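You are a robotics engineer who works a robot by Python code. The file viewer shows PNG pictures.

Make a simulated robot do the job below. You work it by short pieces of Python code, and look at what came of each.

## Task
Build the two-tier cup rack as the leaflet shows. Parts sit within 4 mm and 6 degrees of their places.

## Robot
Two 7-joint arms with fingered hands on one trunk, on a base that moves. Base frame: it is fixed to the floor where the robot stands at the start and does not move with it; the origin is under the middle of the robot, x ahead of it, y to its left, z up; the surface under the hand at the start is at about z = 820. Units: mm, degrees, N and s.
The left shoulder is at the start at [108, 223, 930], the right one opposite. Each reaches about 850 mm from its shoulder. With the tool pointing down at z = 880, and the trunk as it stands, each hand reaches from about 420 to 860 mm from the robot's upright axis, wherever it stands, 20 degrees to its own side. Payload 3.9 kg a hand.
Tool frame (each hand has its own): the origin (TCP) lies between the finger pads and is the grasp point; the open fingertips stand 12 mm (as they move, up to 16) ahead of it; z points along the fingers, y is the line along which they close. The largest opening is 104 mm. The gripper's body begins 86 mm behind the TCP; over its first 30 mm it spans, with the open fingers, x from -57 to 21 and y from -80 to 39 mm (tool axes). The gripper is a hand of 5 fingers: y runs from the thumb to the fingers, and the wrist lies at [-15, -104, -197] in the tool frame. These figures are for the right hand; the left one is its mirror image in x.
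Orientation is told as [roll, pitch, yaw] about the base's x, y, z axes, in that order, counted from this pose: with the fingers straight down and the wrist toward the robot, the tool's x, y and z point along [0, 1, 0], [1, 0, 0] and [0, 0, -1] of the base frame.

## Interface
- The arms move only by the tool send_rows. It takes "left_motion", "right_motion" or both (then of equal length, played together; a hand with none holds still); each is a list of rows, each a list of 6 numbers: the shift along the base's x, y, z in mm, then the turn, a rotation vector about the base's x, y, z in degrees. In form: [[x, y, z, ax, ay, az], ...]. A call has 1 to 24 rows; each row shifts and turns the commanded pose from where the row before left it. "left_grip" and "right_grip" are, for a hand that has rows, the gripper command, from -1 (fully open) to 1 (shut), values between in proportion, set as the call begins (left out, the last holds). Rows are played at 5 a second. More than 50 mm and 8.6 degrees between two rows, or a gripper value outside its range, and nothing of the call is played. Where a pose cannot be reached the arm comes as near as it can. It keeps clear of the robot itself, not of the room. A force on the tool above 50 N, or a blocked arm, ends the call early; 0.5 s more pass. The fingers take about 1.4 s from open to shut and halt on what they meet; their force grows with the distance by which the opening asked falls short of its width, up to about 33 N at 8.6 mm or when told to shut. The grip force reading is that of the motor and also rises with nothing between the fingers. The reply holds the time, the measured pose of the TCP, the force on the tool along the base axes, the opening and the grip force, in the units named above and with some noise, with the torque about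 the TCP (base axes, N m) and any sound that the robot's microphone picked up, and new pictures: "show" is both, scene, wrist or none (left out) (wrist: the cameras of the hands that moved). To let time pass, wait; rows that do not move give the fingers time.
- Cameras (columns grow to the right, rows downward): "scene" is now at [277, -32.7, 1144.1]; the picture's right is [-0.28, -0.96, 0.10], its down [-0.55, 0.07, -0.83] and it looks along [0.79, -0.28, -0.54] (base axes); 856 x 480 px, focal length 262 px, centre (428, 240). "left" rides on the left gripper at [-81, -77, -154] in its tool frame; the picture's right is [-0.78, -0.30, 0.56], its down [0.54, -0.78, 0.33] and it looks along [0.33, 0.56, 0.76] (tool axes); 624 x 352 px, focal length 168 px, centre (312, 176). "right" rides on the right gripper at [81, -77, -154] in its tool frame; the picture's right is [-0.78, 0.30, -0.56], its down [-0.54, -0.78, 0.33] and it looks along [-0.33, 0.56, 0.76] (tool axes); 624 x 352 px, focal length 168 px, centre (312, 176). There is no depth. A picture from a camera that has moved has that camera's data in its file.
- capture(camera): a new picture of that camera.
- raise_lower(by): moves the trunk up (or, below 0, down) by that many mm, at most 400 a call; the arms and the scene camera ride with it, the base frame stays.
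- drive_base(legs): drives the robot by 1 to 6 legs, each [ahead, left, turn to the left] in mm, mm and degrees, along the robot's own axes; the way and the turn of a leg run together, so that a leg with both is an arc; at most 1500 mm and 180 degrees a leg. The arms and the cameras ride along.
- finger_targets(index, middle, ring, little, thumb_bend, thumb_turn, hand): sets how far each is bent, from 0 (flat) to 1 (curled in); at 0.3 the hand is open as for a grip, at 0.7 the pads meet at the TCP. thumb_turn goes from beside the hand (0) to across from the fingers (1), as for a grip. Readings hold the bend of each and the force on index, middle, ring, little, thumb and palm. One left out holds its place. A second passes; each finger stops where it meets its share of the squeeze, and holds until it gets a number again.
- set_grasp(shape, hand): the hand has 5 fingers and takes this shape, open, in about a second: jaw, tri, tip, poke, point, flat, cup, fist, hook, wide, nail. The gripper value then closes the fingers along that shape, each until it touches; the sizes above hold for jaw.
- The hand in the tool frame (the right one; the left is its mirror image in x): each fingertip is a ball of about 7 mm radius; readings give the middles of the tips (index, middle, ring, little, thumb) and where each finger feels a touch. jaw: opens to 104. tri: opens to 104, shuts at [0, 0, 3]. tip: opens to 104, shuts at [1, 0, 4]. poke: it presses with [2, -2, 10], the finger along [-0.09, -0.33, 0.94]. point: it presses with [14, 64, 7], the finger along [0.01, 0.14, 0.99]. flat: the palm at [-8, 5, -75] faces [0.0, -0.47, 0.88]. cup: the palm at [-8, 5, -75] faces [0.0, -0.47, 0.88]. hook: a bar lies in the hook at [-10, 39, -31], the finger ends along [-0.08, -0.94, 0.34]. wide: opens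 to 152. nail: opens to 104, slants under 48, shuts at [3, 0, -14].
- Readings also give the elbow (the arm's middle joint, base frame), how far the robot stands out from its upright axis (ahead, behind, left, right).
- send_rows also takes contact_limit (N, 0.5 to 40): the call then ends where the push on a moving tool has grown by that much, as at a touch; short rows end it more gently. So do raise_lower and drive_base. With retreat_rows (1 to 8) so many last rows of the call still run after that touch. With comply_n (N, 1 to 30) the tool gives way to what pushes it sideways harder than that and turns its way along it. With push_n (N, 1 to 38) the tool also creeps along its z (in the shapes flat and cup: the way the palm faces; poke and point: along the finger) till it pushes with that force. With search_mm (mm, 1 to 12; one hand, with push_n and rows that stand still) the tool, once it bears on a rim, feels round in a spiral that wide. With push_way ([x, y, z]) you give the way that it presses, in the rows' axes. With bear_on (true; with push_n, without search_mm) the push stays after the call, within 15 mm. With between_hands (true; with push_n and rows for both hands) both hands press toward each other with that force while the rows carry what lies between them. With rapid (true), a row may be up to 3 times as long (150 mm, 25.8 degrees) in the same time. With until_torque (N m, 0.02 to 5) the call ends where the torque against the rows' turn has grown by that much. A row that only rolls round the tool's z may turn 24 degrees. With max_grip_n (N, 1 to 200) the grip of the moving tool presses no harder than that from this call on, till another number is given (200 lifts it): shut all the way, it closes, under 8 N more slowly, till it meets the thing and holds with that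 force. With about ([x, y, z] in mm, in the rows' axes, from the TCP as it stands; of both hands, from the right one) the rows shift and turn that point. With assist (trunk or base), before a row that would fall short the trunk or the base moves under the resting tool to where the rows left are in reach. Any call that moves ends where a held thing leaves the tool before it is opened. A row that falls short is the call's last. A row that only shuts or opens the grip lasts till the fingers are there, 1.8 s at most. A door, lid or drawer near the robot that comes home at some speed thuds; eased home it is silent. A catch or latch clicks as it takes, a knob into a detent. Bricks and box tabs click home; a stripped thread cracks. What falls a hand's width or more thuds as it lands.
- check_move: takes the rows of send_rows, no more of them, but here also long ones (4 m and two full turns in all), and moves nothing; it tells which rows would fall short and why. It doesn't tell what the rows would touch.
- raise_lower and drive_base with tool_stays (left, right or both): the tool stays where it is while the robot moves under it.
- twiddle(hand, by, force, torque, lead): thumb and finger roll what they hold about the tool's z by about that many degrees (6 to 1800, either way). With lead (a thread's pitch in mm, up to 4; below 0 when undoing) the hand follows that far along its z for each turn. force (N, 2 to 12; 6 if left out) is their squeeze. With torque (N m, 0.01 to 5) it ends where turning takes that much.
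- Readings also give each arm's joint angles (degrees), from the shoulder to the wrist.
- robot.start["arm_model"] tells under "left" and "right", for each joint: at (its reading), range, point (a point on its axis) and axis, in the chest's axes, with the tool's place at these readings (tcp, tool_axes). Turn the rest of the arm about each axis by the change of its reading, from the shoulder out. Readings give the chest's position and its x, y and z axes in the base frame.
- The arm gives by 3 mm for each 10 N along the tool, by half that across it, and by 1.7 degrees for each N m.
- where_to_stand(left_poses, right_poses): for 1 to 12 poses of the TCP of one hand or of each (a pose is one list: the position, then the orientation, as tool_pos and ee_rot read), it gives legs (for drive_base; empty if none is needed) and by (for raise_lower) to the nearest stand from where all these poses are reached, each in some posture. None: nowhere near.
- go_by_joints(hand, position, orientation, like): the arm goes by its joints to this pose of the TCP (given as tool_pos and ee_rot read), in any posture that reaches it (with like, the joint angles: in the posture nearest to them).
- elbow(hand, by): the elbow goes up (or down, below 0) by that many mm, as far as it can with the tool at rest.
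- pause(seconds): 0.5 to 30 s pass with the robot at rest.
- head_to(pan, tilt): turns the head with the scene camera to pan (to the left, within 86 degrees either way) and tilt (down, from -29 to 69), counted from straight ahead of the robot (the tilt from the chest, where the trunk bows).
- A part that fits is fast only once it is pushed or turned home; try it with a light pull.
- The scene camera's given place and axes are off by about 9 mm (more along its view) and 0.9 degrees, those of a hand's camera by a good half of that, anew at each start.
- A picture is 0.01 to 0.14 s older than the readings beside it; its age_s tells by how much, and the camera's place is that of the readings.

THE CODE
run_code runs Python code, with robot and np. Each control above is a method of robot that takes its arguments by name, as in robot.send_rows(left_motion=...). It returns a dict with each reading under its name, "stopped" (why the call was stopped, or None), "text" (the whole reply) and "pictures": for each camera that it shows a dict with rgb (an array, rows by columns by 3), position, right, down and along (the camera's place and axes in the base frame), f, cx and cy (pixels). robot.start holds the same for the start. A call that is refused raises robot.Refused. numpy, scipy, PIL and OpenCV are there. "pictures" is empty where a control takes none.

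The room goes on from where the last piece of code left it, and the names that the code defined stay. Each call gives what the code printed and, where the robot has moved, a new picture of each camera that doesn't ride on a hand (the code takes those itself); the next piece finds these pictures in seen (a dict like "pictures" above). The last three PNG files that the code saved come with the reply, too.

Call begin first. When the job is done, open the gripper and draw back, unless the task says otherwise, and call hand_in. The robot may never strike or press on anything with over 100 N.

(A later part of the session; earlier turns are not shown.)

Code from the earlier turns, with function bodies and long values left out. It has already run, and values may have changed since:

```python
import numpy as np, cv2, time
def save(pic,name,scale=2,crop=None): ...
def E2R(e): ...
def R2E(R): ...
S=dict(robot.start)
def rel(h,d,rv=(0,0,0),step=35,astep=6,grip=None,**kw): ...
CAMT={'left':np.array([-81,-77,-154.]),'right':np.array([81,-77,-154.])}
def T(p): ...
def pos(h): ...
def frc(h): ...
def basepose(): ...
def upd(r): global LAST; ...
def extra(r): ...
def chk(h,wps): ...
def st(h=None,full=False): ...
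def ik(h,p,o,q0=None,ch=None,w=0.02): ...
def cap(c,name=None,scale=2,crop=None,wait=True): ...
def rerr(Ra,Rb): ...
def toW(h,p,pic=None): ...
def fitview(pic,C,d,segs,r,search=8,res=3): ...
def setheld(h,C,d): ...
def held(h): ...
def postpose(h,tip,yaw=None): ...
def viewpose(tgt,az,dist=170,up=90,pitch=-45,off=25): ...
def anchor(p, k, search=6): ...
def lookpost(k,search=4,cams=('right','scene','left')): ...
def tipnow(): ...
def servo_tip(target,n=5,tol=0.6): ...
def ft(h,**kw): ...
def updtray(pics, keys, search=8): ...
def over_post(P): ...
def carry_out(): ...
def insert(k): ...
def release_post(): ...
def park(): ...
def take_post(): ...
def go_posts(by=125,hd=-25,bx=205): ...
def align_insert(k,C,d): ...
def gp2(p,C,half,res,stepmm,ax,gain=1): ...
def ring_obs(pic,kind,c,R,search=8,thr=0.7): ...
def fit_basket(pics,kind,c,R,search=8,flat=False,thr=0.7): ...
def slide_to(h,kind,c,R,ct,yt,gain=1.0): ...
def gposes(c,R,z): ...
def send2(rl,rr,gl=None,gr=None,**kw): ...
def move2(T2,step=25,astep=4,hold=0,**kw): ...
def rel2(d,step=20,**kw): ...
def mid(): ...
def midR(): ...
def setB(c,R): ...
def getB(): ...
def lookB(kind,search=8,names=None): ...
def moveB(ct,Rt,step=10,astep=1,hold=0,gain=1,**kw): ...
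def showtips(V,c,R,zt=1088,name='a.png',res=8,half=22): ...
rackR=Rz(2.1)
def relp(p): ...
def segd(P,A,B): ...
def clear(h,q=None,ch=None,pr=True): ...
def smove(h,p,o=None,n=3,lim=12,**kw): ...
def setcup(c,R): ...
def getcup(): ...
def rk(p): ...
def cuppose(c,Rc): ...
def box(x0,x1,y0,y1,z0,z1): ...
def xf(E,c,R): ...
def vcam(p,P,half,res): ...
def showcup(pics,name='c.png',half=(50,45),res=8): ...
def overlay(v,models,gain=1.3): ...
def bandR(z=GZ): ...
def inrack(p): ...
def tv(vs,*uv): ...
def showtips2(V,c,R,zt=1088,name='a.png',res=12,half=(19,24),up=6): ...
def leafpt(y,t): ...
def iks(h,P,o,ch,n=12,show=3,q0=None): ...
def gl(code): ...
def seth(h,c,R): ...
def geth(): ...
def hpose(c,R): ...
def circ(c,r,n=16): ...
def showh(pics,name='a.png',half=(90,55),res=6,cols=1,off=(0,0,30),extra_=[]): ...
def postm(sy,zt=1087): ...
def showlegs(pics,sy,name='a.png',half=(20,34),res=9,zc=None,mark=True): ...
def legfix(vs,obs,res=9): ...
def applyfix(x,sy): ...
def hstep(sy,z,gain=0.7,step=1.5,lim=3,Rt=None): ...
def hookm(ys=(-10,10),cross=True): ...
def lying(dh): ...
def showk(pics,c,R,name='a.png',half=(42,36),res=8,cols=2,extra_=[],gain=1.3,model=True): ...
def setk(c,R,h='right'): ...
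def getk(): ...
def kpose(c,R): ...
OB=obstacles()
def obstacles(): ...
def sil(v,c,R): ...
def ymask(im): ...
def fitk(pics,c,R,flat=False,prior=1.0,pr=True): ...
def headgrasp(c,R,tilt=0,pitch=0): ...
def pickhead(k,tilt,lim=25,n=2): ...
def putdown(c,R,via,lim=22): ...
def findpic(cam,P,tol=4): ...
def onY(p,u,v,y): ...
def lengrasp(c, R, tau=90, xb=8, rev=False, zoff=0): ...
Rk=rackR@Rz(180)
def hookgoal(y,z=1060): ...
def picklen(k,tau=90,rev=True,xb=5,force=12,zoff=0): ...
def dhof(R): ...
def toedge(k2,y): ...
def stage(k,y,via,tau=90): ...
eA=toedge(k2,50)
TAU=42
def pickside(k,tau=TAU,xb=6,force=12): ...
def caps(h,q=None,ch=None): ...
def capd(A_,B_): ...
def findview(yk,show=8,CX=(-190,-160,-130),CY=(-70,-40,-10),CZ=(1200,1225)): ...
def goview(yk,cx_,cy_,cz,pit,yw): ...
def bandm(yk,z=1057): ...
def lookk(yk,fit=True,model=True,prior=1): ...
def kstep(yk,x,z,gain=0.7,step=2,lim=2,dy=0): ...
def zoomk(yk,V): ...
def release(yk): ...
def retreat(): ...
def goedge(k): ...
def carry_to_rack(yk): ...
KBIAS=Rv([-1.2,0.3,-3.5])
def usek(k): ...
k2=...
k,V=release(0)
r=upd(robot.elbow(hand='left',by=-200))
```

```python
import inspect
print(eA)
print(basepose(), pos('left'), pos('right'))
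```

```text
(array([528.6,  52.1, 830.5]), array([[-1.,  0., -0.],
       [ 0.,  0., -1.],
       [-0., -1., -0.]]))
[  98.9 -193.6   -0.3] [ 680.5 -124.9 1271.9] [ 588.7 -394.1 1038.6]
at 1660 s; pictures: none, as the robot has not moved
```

```python
for h in ('left','right'):
    print(h)
    for a_,b_,r_ in caps(h): print(a_.round(0),b_.round(0),r_)
PE,RE=lengrasp(*eA,TAU,xb=6);print(PE,R2E(RE), PE+RE@CAMT['right'])
print({k:v.shape for k,v in OB.items()})
```

```text
left
[ 111.   33. 1247.] [ 406.   44. 1103.] 62
[ 406.   44. 1103.] [ 446.   11. 1187.] 62
[ 446.   11. 1187.] [ 490.  -59. 1375.] 50
[ 490.  -59. 1375.] [ 621.  -95. 1346.] 42
[ 510. -164. 1355.] [ 503. -140. 1360.] 28
[ 665. -107. 1341.] [ 689. -118. 1304.] 32
[ 611. -107. 1311.] [ 658. -120. 1259.] 18
right
[ 112. -413. 1247.] [ 253. -530.  975.] 62
[ 253. -530.  975.] [ 312. -451.  959.] 62
[ 312. -451.  959.] [ 415. -273.  960.] 50
[ 415. -273.  960.] [ 505. -341. 1043.] 42
[ 514. -231.  972.] [ 491. -239.  967.] 28
[ 532. -360. 1074.] [ 569. -387. 1069.] 32
[ 529. -347. 1014.] [ 582. -393. 1016.] 18
[523.9  74.4 832.3] [ 48.    0.  -80.9] [452.3 141.  995.6]
{'posts': (84, 3), 'bands': (145, 3), 'leaf': (308, 3), 'wallL': (880, 3), 'wallB': (1638, 3)}
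at 1660 s; pictures: none, as the robot has not moved
```

```python
kA=goedge(eA)
print(kA, dhof(kA[1]) if kA else None)
clear('left');clear('right')
```

```text
base [  23.5 -193.7    0.3]
base [ 18.7 277.3   0. ]
left clear [('posts', 'cam', 630), ('bands', 'cam', 612), ('leaf', 'hand', 309), ('wallL', 'fore', 81), ('wallB', 'hand', 504)]
right clear [('posts', 'hand', 414), ('bands', 'hand', 416), ('leaf', 'cam', 210), ('wallL', 'cam', 390), ('wallB', 'hand', 620)]
every row is in reach
ok [523.8  75.7 972.1] ('leaf', 'hand', 228)
ok [515.4  75.2 914.4] ('leaf', 'hand', 230)
ok [525.5  74.4 866.4] ('leaf', 'hand', 202)
[528.6  52.1 830.5]
hook [525.4  50.4 830.5] dh 88.9 cost 52.3
left pos [ 601.7  345.2 1271.2] rot [  0.2 -34.8 -15.3] F [-0.1 -0.  -0.1] M [-0.01, 0.02, -0.02] w 30.8 gf 0.1 ff [0.1, 0.0, 0.0, 0.0, 0.0, 0.0] J [ 61.   3. -20. 106.  13. -90.  16.] elb [ 328.  513. 1101.]
right pos [525.4  74.2 866.9] rot [ 48.1   0.  -81.2] F [-0.3  0.1  0.4] M [0.01, -0.02, 0.01] w 69.6 gf 0.1 ff [0.1, 0.0, 0.1, 0.1, 0.2, 0.0] J [  9.  12. -30. 103. -38. -81. 128.] elb [100.  -0. 930.]
(array([525.4,  50.4, 830.5]), array([[-1.,  0., -0.],
       [ 0.,  0., -1.],
       [-0., -1., -0.]])) 88.87738255271583
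left clear [('posts', 'cam', 630), ('bands', 'cam', 612), ('leaf', 'hand', 309), ('wallL', 'fore', 81), ('wallB', 'hand', 504)]
right clear [('posts', 'hand', 359), ('bands', 'hand', 360), ('leaf', 'hand', 202), ('wallL', 'fore2', 454), ('wallB', 'hand', 603)]
at 1674 s; pictures: scene, b.png
```

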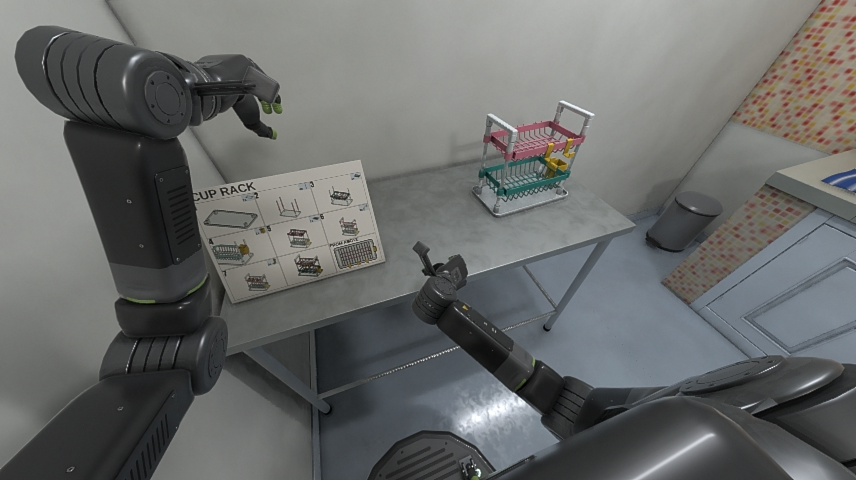

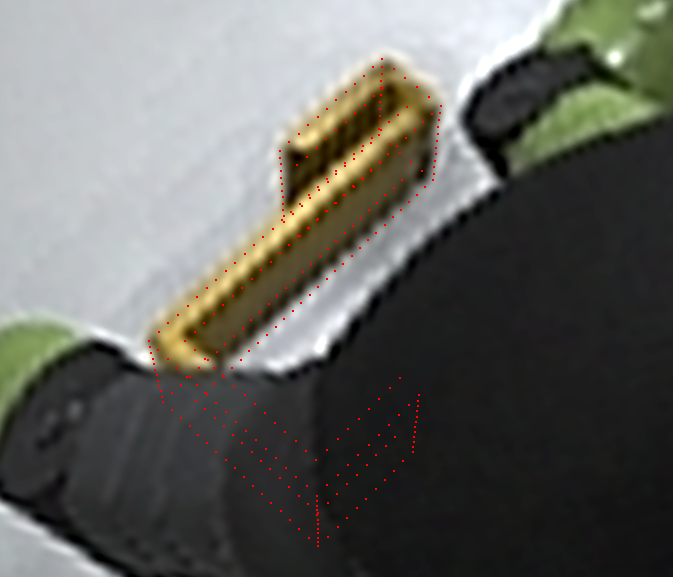

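```python
Pv=np.array([605,225,1040.]);Rvw=E2R([0,-10,-55])
q,e=ik('left',Pv,Rvw,S['left_joint angles']);print(q.round(0),e);clear('left',q);print(capd(caps('left',q),caps('right')))
r=chk('left',[([603,290,1160],[0,-22,-35]),(Pv,Rvw)])
```

```text
[ 54.  -5. -24.  72.  38. -80. -22.] 0.013458436977400876
left clear [('posts', 'hand', 451), ('bands', 'hand', 447), ('leaf', 'hand', 133), ('wallL', 'upper', 93), ('wallB', 'hand', 443)]
126.45545943137253
every row is in reach
at 1674 s; pictures: scene
```

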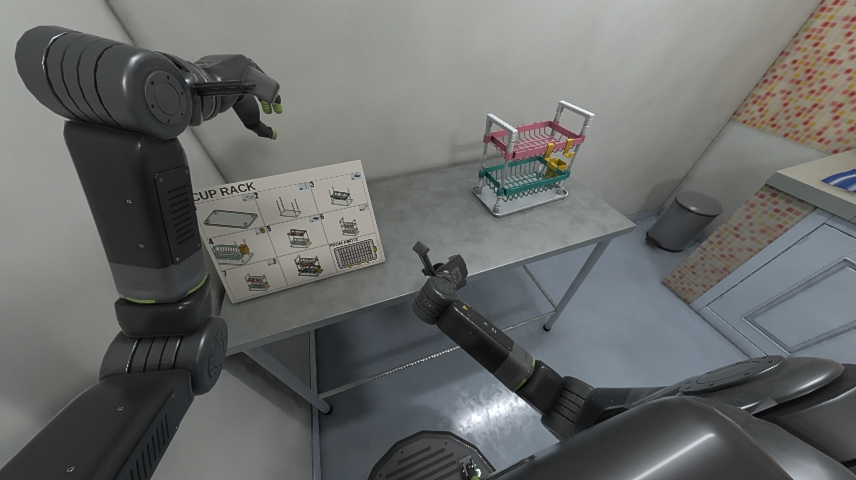

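```python
ok=smove('left',Pv,Rvw,6,lim=45)
clear('left')
b=cap('right');a=cap('left',wait=False)
kA2=fitk([b,a],*kA,True);showk([b,a],*kA2);st()
```

```text
HALT ('wallL', 'fore', 29)
left pos [ 605.8  305.2 1195.3] rot [  2.4 -26.4 -29.4] F [-1.1  0.3  0.6] M [-0.05, 0.03, 0.02] w 30.8 gf 0.0 ff [0.0, 0.1, 0.0, 0.0, 0.0, 0.0] J [ 62.  14. -34. 100.  32. -79.  18.] elb [ 325.  570. 1113.]
left clear [('posts', 'hand', 570), ('bands', 'hand', 558), ('leaf', 'hand', 247), ('wallL', 'fore', 29), ('wallB', 'hand', 482)]
hook [525.9  50.4 830.5] dh 89.4 cost 93.1
left pos [ 605.9  305.5 1195.7] rot [  2.4 -26.5 -29.3] F [ 0.3 -0.4  0.1] M [-0.02, -0.01, -0.03] w 30.8 gf 0.1 ff [0.0, 0.1, 0.0, 0.0, 0.0, 0.0] J [ 62.  14. -34. 100.  32. -79.  18.] elb [ 323.  569. 1109.]
right pos [527.2  73.7 866.6] rot [ 48.1   0.  -81.2] F [-0.3  0.1 -0.3] M [-0.05, -0.01, 0.01] w 69.6 gf 0.1 ff [0.0, 0.0, 0.0, 0.1, 0.0, 0.1] J [  9.  12. -30. 103. -38. -81. 128.] elb [100.  -0. 930.]
at 1676 s; pictures: scene, a.png
```

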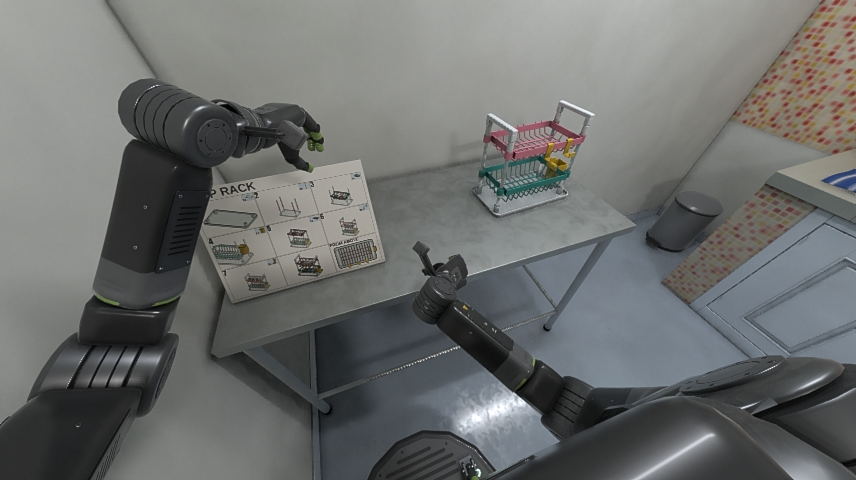

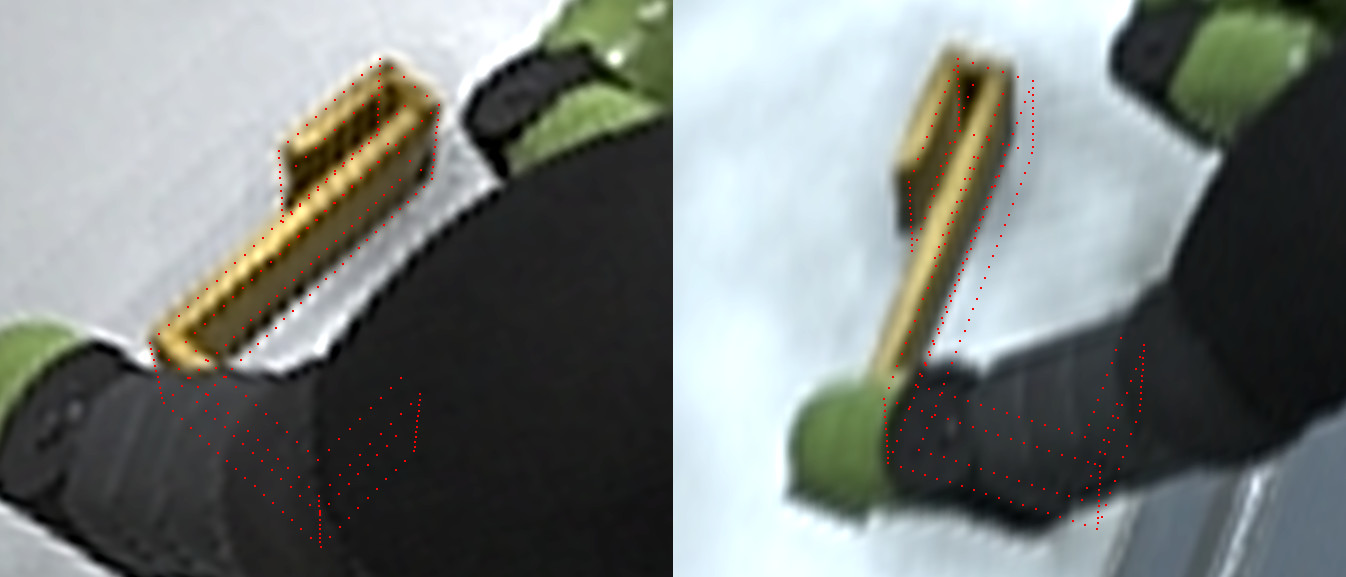

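```python
r=upd(robot.elbow(hand='left',by=-100));print(r['stopped']);st('left');clear('left')
k2=pickside((np.array([525.5,50.4,830.5]),lying(89.2)))
```

```text
None
left pos [ 605.6  302.4 1196.2] rot [  2.3 -26.5 -29.4] F [ 0.5 -0.8 -0.5] M [-0.01, -0.0, 0.01] w 30.8 gf 0.1 ff [0.0, 0.1, 0.0, 0.0, 0.0, 0.1] J [ 55.  -1. -18. 100.  21. -87.   2.] elb [ 310.  494. 1074.]
left clear [('posts', 'hand', 571), ('bands', 'hand', 559), ('leaf', 'hand', 247), ('wallL', 'upper', 95), ('wallB', 'hand', 482)]
  >> stopped in row 9 (right hand): the force on the tool changed by as much as was asked; the commanded pose now lies on the row's line, as far along as the tool got
STOP stopped in row 9 (right hand): the force on the tool changed by as much as was asked; the commanded pose now lies on the row's line, as far along as the tool got
[-1.   0.5 -2. ] [0.1 0.3 2. ]
right pos [519.9  73.3 830.3] rot [ 48.1  -0.1 -81.2] F [0.1 0.3 2. ] M [-0.02, 0.0, 0.01] w 69.7 gf 0.0 ff [1.0, 0.0, 0.0, 0.0, 0.3, 0.1] J [  7.  12. -31.  98. -40. -77. 133.] elb [ 91.  -6. 930.]
   tips [[0.5, 41.8, 4.3], [-7.7, -3.6, -46.9], [-24.9, -6.7, -55.4], [-36.3, -8.5, -62.4], [0.4, -42.6, 3.0]] bend [0.43, 0.93, 0.95, 0.96, 0.45, 0.99] [('right_touch', [[-4.5, 45.7, 10.7], None, None, None, None])]
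[-0.6  0.1  0.9]
right pos [520.4  72.8 833.2] rot [ 48.1   0.  -81.2] F [ 0.5 -0.2  0.1] M [0.01, -0.05, 0.0] w 43.0 gf 12.1 ff [11.1, 0.1, 0.0, 0.0, 11.1, 0.0] J [  7.  13. -31.  99. -40. -77. 133.] elb [ 91.  -4. 932.]
   tips [[-0.4, 26.7, 3.7], [-8.1, -3.1, -57.8], [-25.3, -5.6, -65.6], [-37.4, -6.6, -70.7], [-0.7, -31.0, 2.9]] bend [0.54, 1.0, 1.0, 1.0, 0.54, 1.0] [('right_touch', [[1.3, 23.3, 4.1], None, None, None, [0.0, -25.5, 2.0]])]
hook [532.8  45.2 845.7] R [[-0.98, 0.19, -0.04], [0.02, -0.09, -1.0], [-0.2, -0.98, 0.09]] cost 65.9
change [ 4.1 -4.5 -4.5] [ -5.1 -11.3  -0.7]
right pos [523.6  72.1 852.9] rot [ 48.1   0.  -81.2] F [ 0.3  0.6 -0.7] M [0.01, 0.01, -0.03] w 43.0 gf 11.5 ff [11.1, 0.0, 0.0, 0.0, 11.1, 0.0] J [  8.  12. -30. 101. -38. -79. 130.] elb [ 95.  -1. 930.]
   tips [[-0.4, 26.7, 3.7], [-8.1, -3.1, -57.8], [-25.3, -5.6, -65.6], [-37.4, -6.6, -70.7], [-0.7, -31.0, 2.9]] bend [0.54, 1.0, 1.0, 1.0, 0.54, 1.0] [('right_touch', [[1.1, 23.8, 3.8], None, None, None, [-1.2, -25.6, 1.8]])]
at 1687 s; pictures: scene, a.png
```

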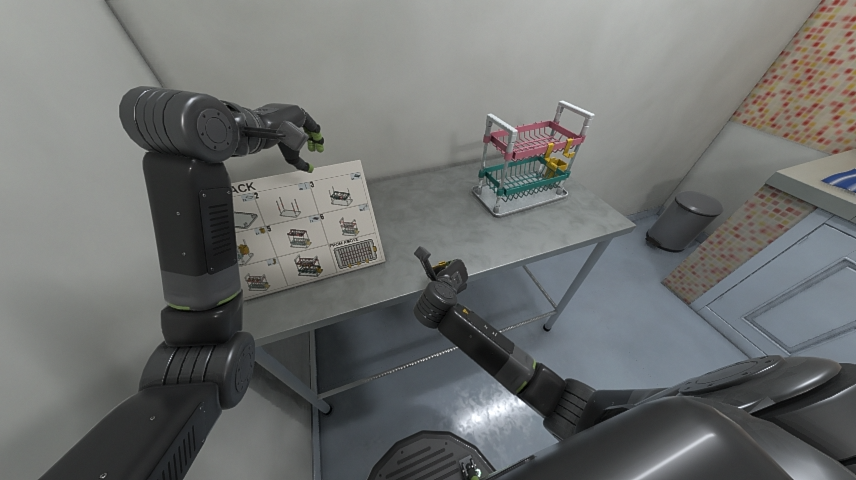

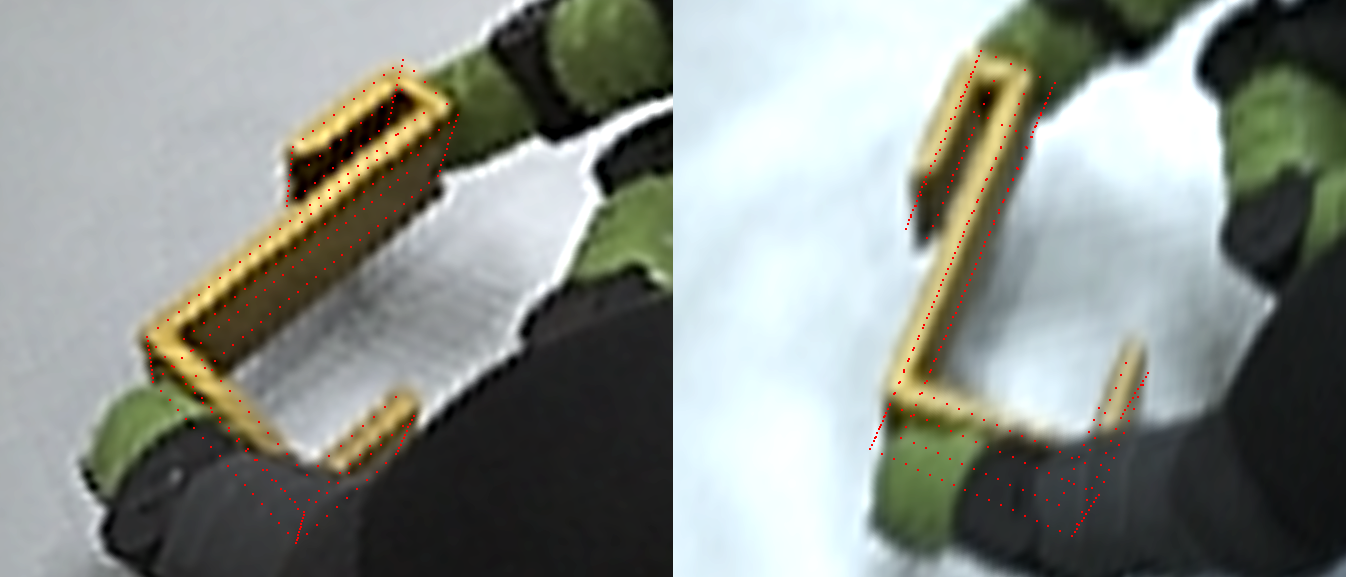

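```python
b=cap('right');k3=fitk([b],*getk(),prior=2);print('change',k3[0]-getk()[0],rerr(getk()[1],k3[1]));showk([b],*k3,cols=1,name='b.png')
print(KBIAS, rerr(np.eye(3),KBIAS))
by_=basepose()[1]
smove('left',[620,by_+10,1270],[0,-35,-15],5,lim=45);st('left');clear('left')
```

```text
hook [528.6  49.  851.5] R [[-1.0, 0.1, -0.02], [0.02, -0.03, -1.0], [-0.1, -0.99, 0.03]] cost 49.6
change [-0.2 -0.7  1.3] [-1.7 -5.5 -0.2]
[[ 1.   0.1  0. ]
 [-0.1  1.   0. ]
 [-0.  -0.   1. ]] [-1.2  0.3 -3.5]
ok [ 617.4  286.6 1269.6] ('wallL', 'fore', 69)
left pos [ 617.4  286.6 1269.6] rot [ -0.2 -34.9 -15.1] F [0.8 0.5 0.1] M [0.02, -0.0, 0.02] w 30.8 gf 0.0 ff [0.1, 0.1, 0.0, 0.1, 0.0, 0.0] J [ 68.   6. -35.  99.  15. -84.  30.] elb [ 342.  528. 1139.]
left clear [('posts', 'cam', 575), ('bands', 'cam', 556), ('leaf', 'hand', 295), ('wallL', 'fore', 69), ('wallB', 'hand', 487)]
at 1690 s; pictures: scene, b.png
```

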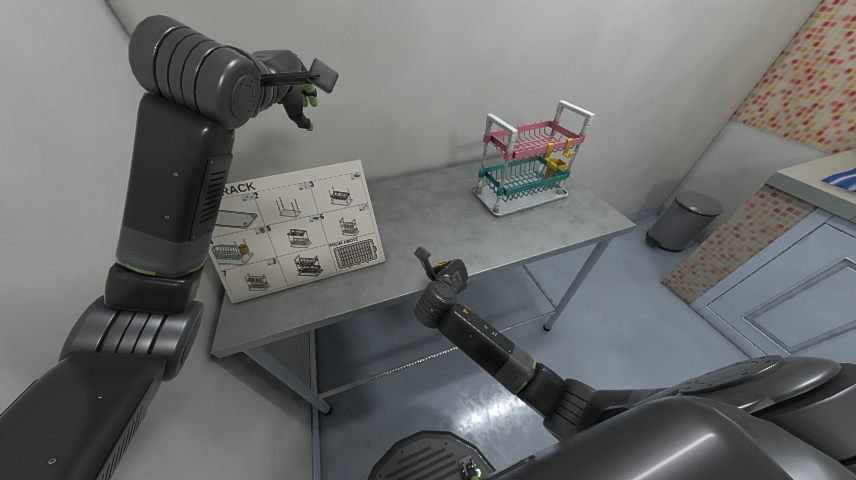

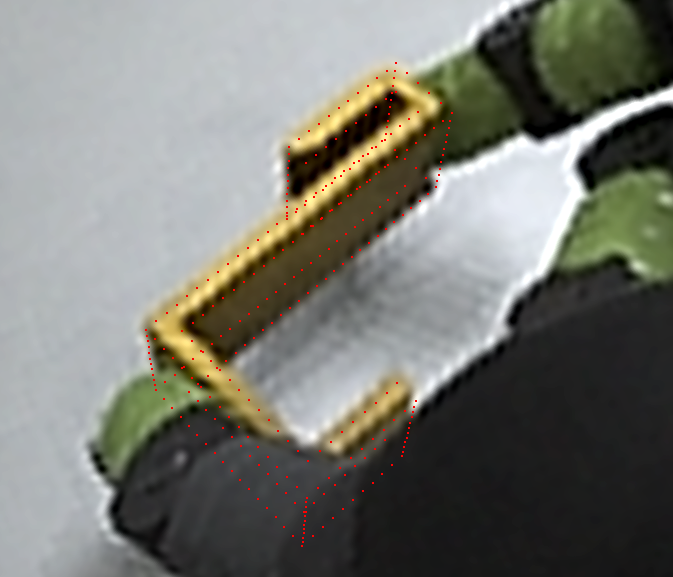

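```python
Pf,Rf=kpose(hookgoal(75,1060),Rk);print(Pf,R2E(Rf))
# hand sample points in rack frame
for nm,p in dict(tcp=[0,0,0],knuckle_idx=[6,40,-60],knuckle_little=[-58,40,-70],thumbbase=[20,-50,-90],body1=[21,39,-86],body2=[-57,39,-86],body3=[21,-80,-86],body4=[-57,-80,-86],cam=[81,-77,-154],wrist=[-15,-104,-197],mid=[-8,-3,-58],little=[-37,-7,-70]).items():
    print(nm,inrack(Pf+Rf@np.array(p,float)).round(0))
print(inrack(OB['posts']).min(0) if False else '', OB['posts'][:,2].max(), OB['bands'][:,2].max())
```

```text
[ 692.6 -289.  1037.7] [-41.9 -80.4   2.1]
tcp [ -84.   78. 1038.]
knuckle_idx [-117.  122. 1084.]
knuckle_little [-167.   81. 1092.]
thumbbase [-145.  153.  997.]
body1 [-127.  151. 1084.]
body2 [-178.   93. 1093.]
body3 [-146.  151.  967.]
body4 [-198.   93.  976.]
cam [-156.  241.  972.]
wrist [-256.  198.  961.]
mid [-132.  110. 1043.]
little [-161.   97. 1044.]
 1087.0 1125.0
at 1690 s; pictures: none, as the robot has not moved
```

```python
ok=carry_to_rack(75);print(ok);st(None);clear('right');clear('left')
findview(75,show=14,CX=(-200,-170,-140),CY=(-110,-80,-50,-20),CZ=(1205,1230,1260))
```

```text
every row is in reach
ok [ 620.9  287.3 1271.6] ('wallL', 'fore', 53)
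ok [533.3  74.2 892.6] ('leaf', 'hand', 208)
ok [536.5  69.8 955.2] ('leaf', 'hand', 215)
ok [ 520.1   64.3 1057.9] ('leaf', 'cam', 220)
base [  37.4 -117.     0.6]
base [  97.9 -120.8    0. ]
left pos [ 698.8 -114.1 1270.7] rot [ -0.3 -34.6 -15.2] F [0.3 0.2 0. ] M [0.01, 0.03, -0.02] w 30.8 gf 0.1 ff [0.1, 0.0, 0.0, 0.1, 0.0, 0.0] J [ 71.   9. -39.  98.  18. -83.  34.] elb [ 424.  144. 1154.]
   tips [[-8.0, 22.4, 4.2], [8.9, 21.7, 4.1], [24.2, -6.4, -55.3], [37.6, -7.6, -61.9], [-0.5, -22.8, 3.3]] bend [0.59, 0.58, 0.95, 0.96, 0.58, 1.0] []
right pos [ 596.6 -336.7 1058.6] rot [-41.1 -80.5   1.3] F [-0.1 -0.3 -0.1] M [0.01, -0.02, -0.01] w 41.8 gf 11.9 ff [10.6, 0.0, 0.1, 0.1, 10.6, 0.0] J [ 26.  26. -60. 103. -84. -92.  78.] elb [ 250. -472.  984.]
   tips [[-0.4, 26.7, 3.7], [-8.1, -3.1, -57.8], [-26.2, -4.2, -65.1], [-37.1, -5.8, -70.4], [-0.7, -31.0, 2.9]] bend [0.54, 1.0, 1.0, 1.0, 0.54, 1.0] [('right_touch', [[1.2, 23.6, 4.6], None, None, None, [-0.1, -26.0, 2.1]])]
every row is in reach
ok [ 673.5 -290.6 1065.6] ('bands', 'hand', 68)
True
left pos [ 699.  -113.5 1270.6] rot [ -0.3 -34.6 -15.2] F [0.7 0.3 0.1] M [0.0, -0.01, 0.01] w 30.8 gf 0.1 ff [0.0, 0.0, 0.0, 0.0, 0.0, 0.1] J [ 71.   9. -39.  98.  18. -83.  34.] elb [ 424.  144. 1154.]
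right pos [ 673.5 -290.6 1065.6] rot [-41.3 -80.6   1.3] F [ 1.  -0.1  1.1] M [0.01, 0.04, 0.0] w 41.8 gf 11.7 ff [10.6, 0.0, 0.0, 0.1, 10.6, 0.0] J [ 35.  15. -58.  85. -83. -87.  81.] elb [ 308. -411.  992.]
right clear [('posts', 'hand', 84), ('bands', 'hand', 68), ('leaf', 'cam', 327), ('wallL', 'cam', 761), ('wallB', 'hand', 459)]
left clear [('posts', 'hand', 261), ('bands', 'hand', 227), ('leaf', 'upper', 285), ('wallL', 'fore', 454), ('wallB', 'hand', 407)]
(153, -140, -20, 1205, -32, -15, 409, 320, 38, 19, [72, -15, -52, 46, 3, -49, 45])
(167, -170, -20, 1205, -32, -15, 382, 278, 15, 19, [72, -10, -61, 58, 6, -56, 53])
(185, -200, -20, 1205, -45, -15, 386, 301, 19, 34, [72, -5, -68, 68, -6, -56, 67])
(188, -170, -20, 1230, -32, -15, 396, 293, 29, 28, [76, -9, -63, 58, 10, -57, 53])
(190, -200, -50, 1205, -45, -15, 357, 322, 20, 59, [74, -10, -71, 61, -7, -55, 70])
(194, -170, -50, 1230, -32, -15, 369, 314, 28, 57, [80, -14, -68, 49, 13, -54, 57])
(194, -170, -50, 1230, -32, 0, 385, 286, 17, 23, [78, -13, -67, 57, 3, -72, 67])
(204, -200, -20, 1230, -45, -15, 403, 321, 38, 44, [74, -6, -67, 68, -4, -57, 65])
(204, -200, -20, 1230, -45, 0, 432, 298, 42, 17, [72, -6, -66, 74, -12, -76, 69])
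(204, -200, -20, 1230, -45, 15, 472, 283, 47, 23, [72, -8, -68, 76, -18, -94, 72])
(204, -140, -20, 1260, -32, 15, 474, 320, 68, 20, [78, -12, -61, 59, -5, -86, 67])
(204, -140, -20, 1260, -20, -15, 408, 284, 41, 22, [88, -12, -72, 42, 36, -56, 46])
(209, -200, -50, 1230, -45, 0, 399, 309, 31, 35, [73, -11, -67, 67, -13, -74, 70])
(209, -200, -50, 1230, -45, 15, 430, 287, 32, 15, [74, -13, -69, 69, -17, -93, 74])
at 1708 s; pictures: scene
```

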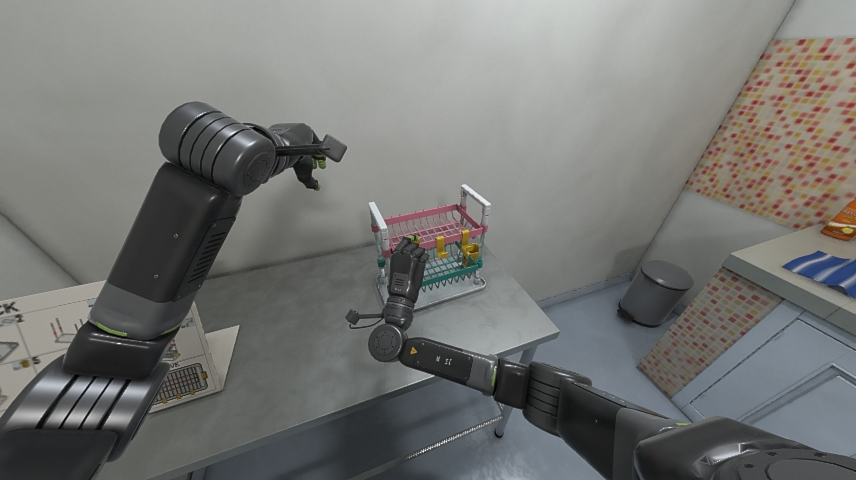

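```python
findview(75,show=30,CX=(-150,-135,-120),CY=(-60,-45,-30),CZ=(1220,1240))
print(OB['bands'][OB['bands'][:,2]>1100].shape)
```

```text
(172, -150, -30, 1220, -32, -15, 397, 322, 37, 34, [73, -16, -53, 47, 4, -52, 46])
(179, -150, -60, 1220, -32, 0, 377, 311, 24, 23, [80, -17, -70, 46, 5, -66, 69])
(185, -135, -30, 1240, -20, -15, 396, 292, 35, 25, [85, -16, -68, 36, 32, -54, 44])
(190, -150, -30, 1240, -20, -15, 384, 275, 22, 25, [83, -13, -67, 44, 29, -58, 46])
(193, -150, -45, 1240, -32, 0, 405, 315, 40, 20, [82, -13, -70, 51, 8, -68, 67])
(193, -150, -45, 1240, -20, -15, 371, 286, 22, 39, [85, -17, -69, 39, 31, -56, 47])
(197, -150, -60, 1240, -32, 0, 388, 321, 37, 34, [85, -16, -75, 46, 12, -66, 70])
(22, 3)
at 1708 s; pictures: none, as the robot has not moved
```

```python
Rl=E2R([0,-32,-15]);Pl=rk([-150,75-30,1220])-Rl@CAMT['left'];print(Pl,inrack(Pl))
ok=smove('left',Pl+[-10,0,90],Rl,2,lim=25) and smove('left',Pl+[0,0,35],Rl,1,lim=20,step=10)
print('hands',capd(caps('left'),caps('right')));st('left')
a=cap('left','l.png')
```

```text
[ 790.5 -283.9 1130.2] [  14.2   79.2 1130.2]
ok [ 779.7 -283.6 1219.5] ('bands', 'hand', 132)
ok [ 791.  -282.9 1165.4] ('bands', 'hand', 79)
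hands 78.1513529630833
left pos [ 791.  -282.9 1165.4] rot [ -0.1 -31.9 -14.8] F [ 0.4  0.3 -0.4] M [-0.03, -0.03, 0.01] w 30.8 gf 0.0 ff [0.0, 0.2, 0.1, 0.0, 0.0, 0.0] J [ 90. -10. -82.  48.  28. -50.  62.] elb [ 430.   27. 1250.]
at 1712 s; pictures: scene, l.png
```

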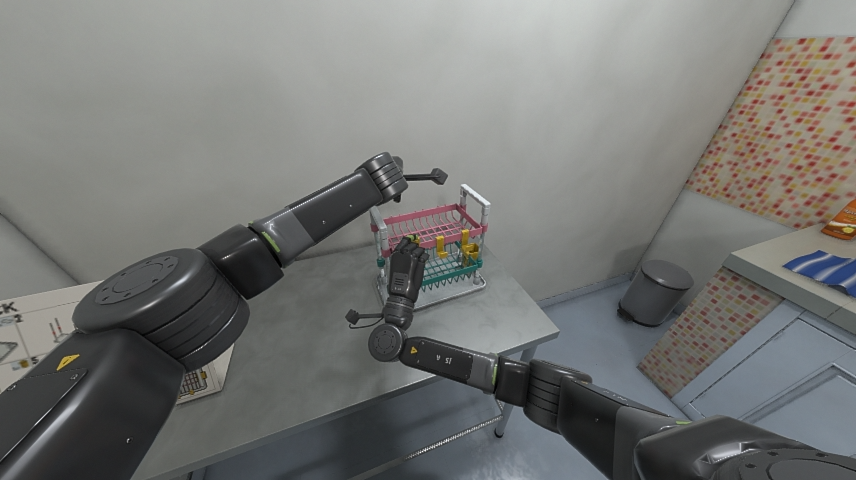

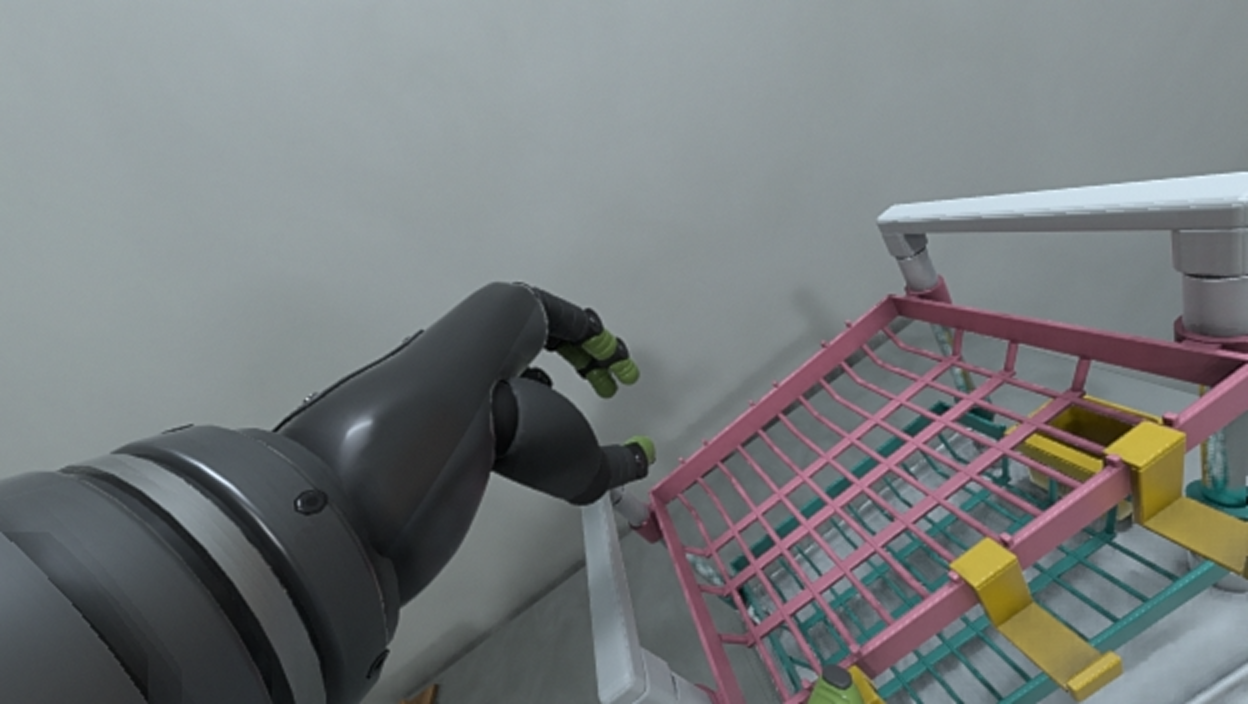

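```python
Rl=E2R([0,-21,-15]);Pl=rk([-137,75-36,1243])-Rl@CAMT['left'];print(Pl,inrack(Pl))
ok=smove('left',Pl,Rl,3,lim=20,step=6,astep=2,contact_limit=3)
print('hands',capd(caps('left'),caps('right')));st('left')
k2,V,vs=lookk(75);save(V[1]['rgb'],'l.png') if False else None
```

```text
[ 784.6 -284.3 1126.8] [   8.3   79.1 1126.8]
ok [ 784.5 -284.9 1128.2] ('bands', 'hand', 53)
hands 56.30638297531685
left pos [ 784.5 -284.9 1128.2] rot [  0.  -21.2 -14.8] F [-0.6 -0.2  1.1] M [-0.01, -0.01, -0.02] w 30.8 gf 0.1 ff [0.1, 0.0, 0.1, 0.0, 0.1, 0.0] J [ 91. -14. -82.  38.  43. -51.  51.] elb [ 422.    3. 1251.]
change [-0.1 -1.  -0.1] [2.5 0.3 6.8]
hook in rack [ -97.6   71.9 1087.9] err [-2.7 -0.2 -6.9]
at 1716 s; pictures: scene, a.png
```

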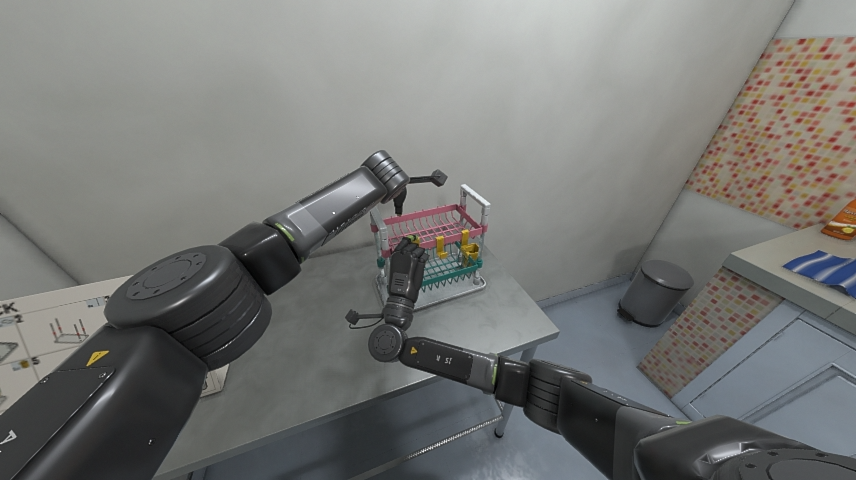

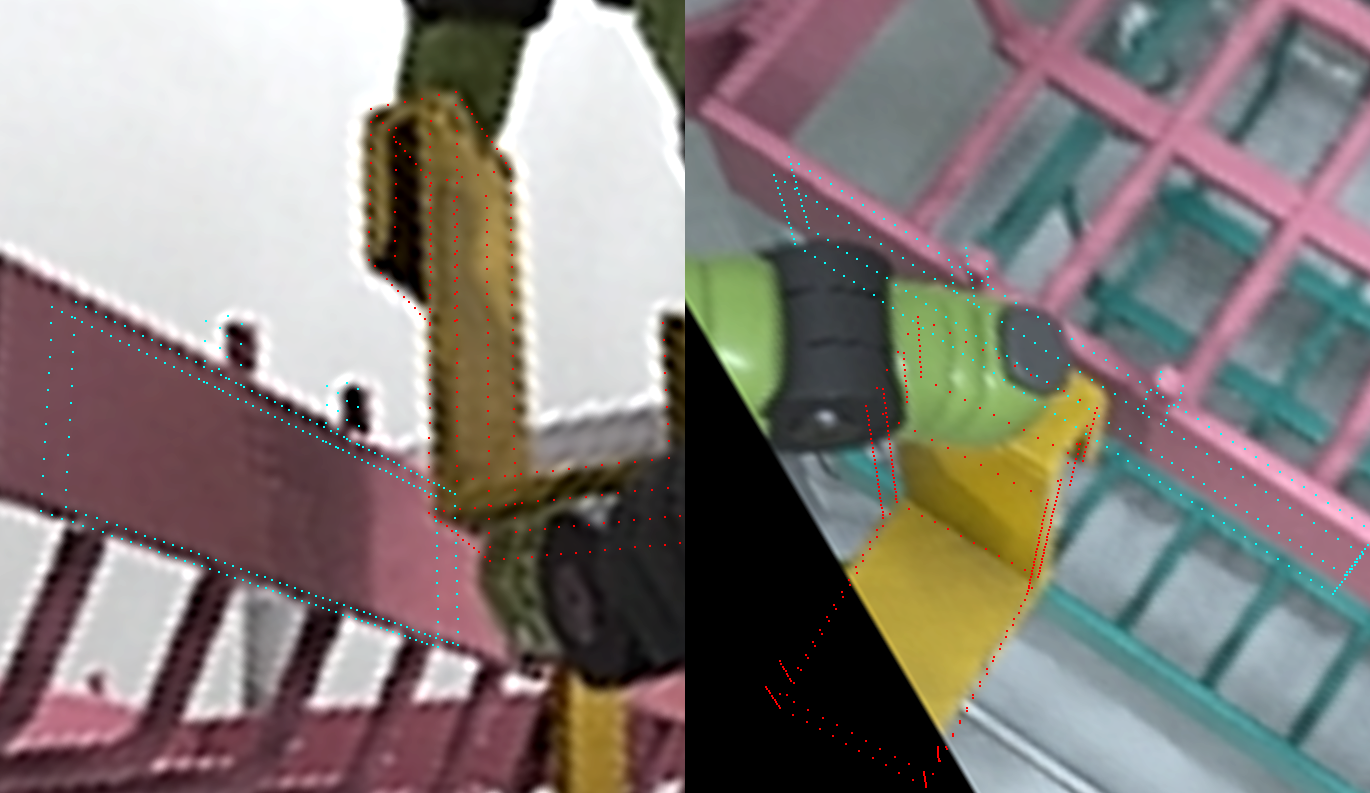

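```python
usek(k2);kstep(75,-84,1085,lim=1.5,dy=-1)
k2,V,vs=lookk(75);st('right')
```

```text
[ -85.5   72.9 1085.1] [-0.  -0.4 -0.3] [-0.1 -0.7 -0.7]
change [ 1.5 -0.8  0.2] [ 2.6 -1.4  1.4]
hook in rack [ -84.    72.2 1085.1] err [-2.6  0.9 -1.9]
right pos [ 685.9 -290.5 1062.6] rot [-50.  -80.3   7.2] F [ 0.3 -0.1  0.6] M [0.01, 0.0, -0.01] w 42.1 gf 12.1 ff [11.1, 0.0, 0.0, 0.0, 11.1, 0.1] J [ 38.  12. -59.  79. -83. -89.  81.] elb [ 312. -396.  996.]
at 1719 s; pictures: scene, a.png
```

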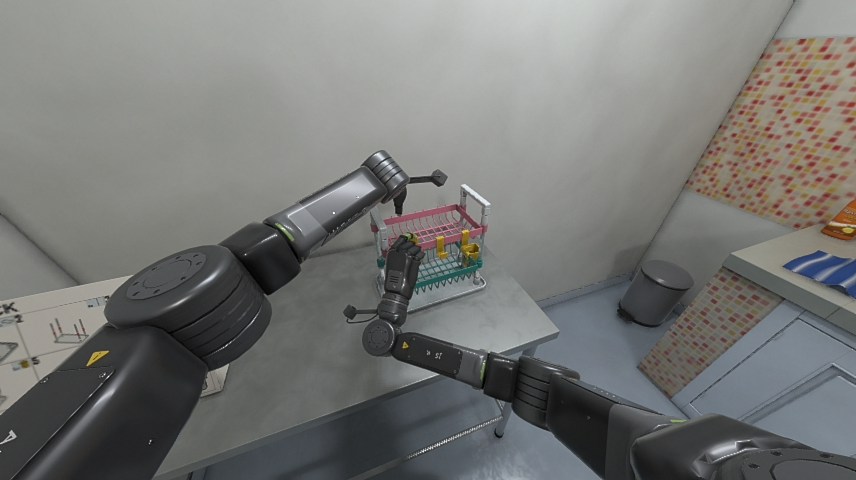

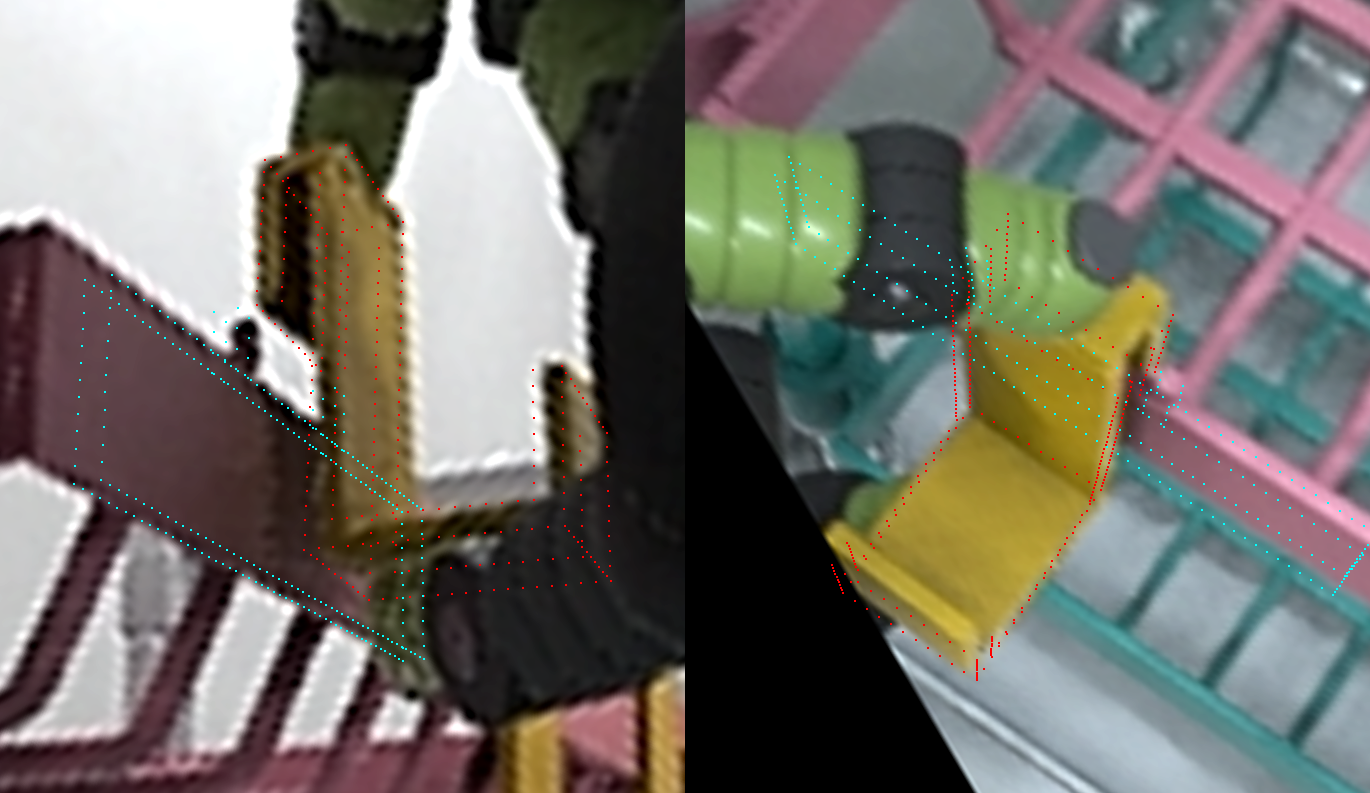

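```python
r=rel('right',rackR@[4,2.2,-4],rv=[-1.5,0.5,0],step=1,contact_limit=2);print(frc('right'))
k2,V,vs=lookk(75);zoomk(75,V);st('right')
```

```text
[-0.4 -0.3 -0.2]
change [ 1.1 -0.2  1.5] [ 1.4 -1.3  1.5]
hook in rack [ -79.2   76.9 1082.7] err [-0.1  0.7 -1.9]
right pos [ 691.  -286.7 1058.8] rot [-58.  -80.   15.1] F [ 0.  -0.3  1.4] M [0.02, -0.03, 0.0] w 42.1 gf 11.9 ff [11.0, 0.0, 0.0, 0.0, 11.1, 0.0] J [ 38.  12. -59.  77. -84. -89.  82.] elb [ 317. -392.  998.]
at 1721 s; pictures: scene, a.png, b.png
```

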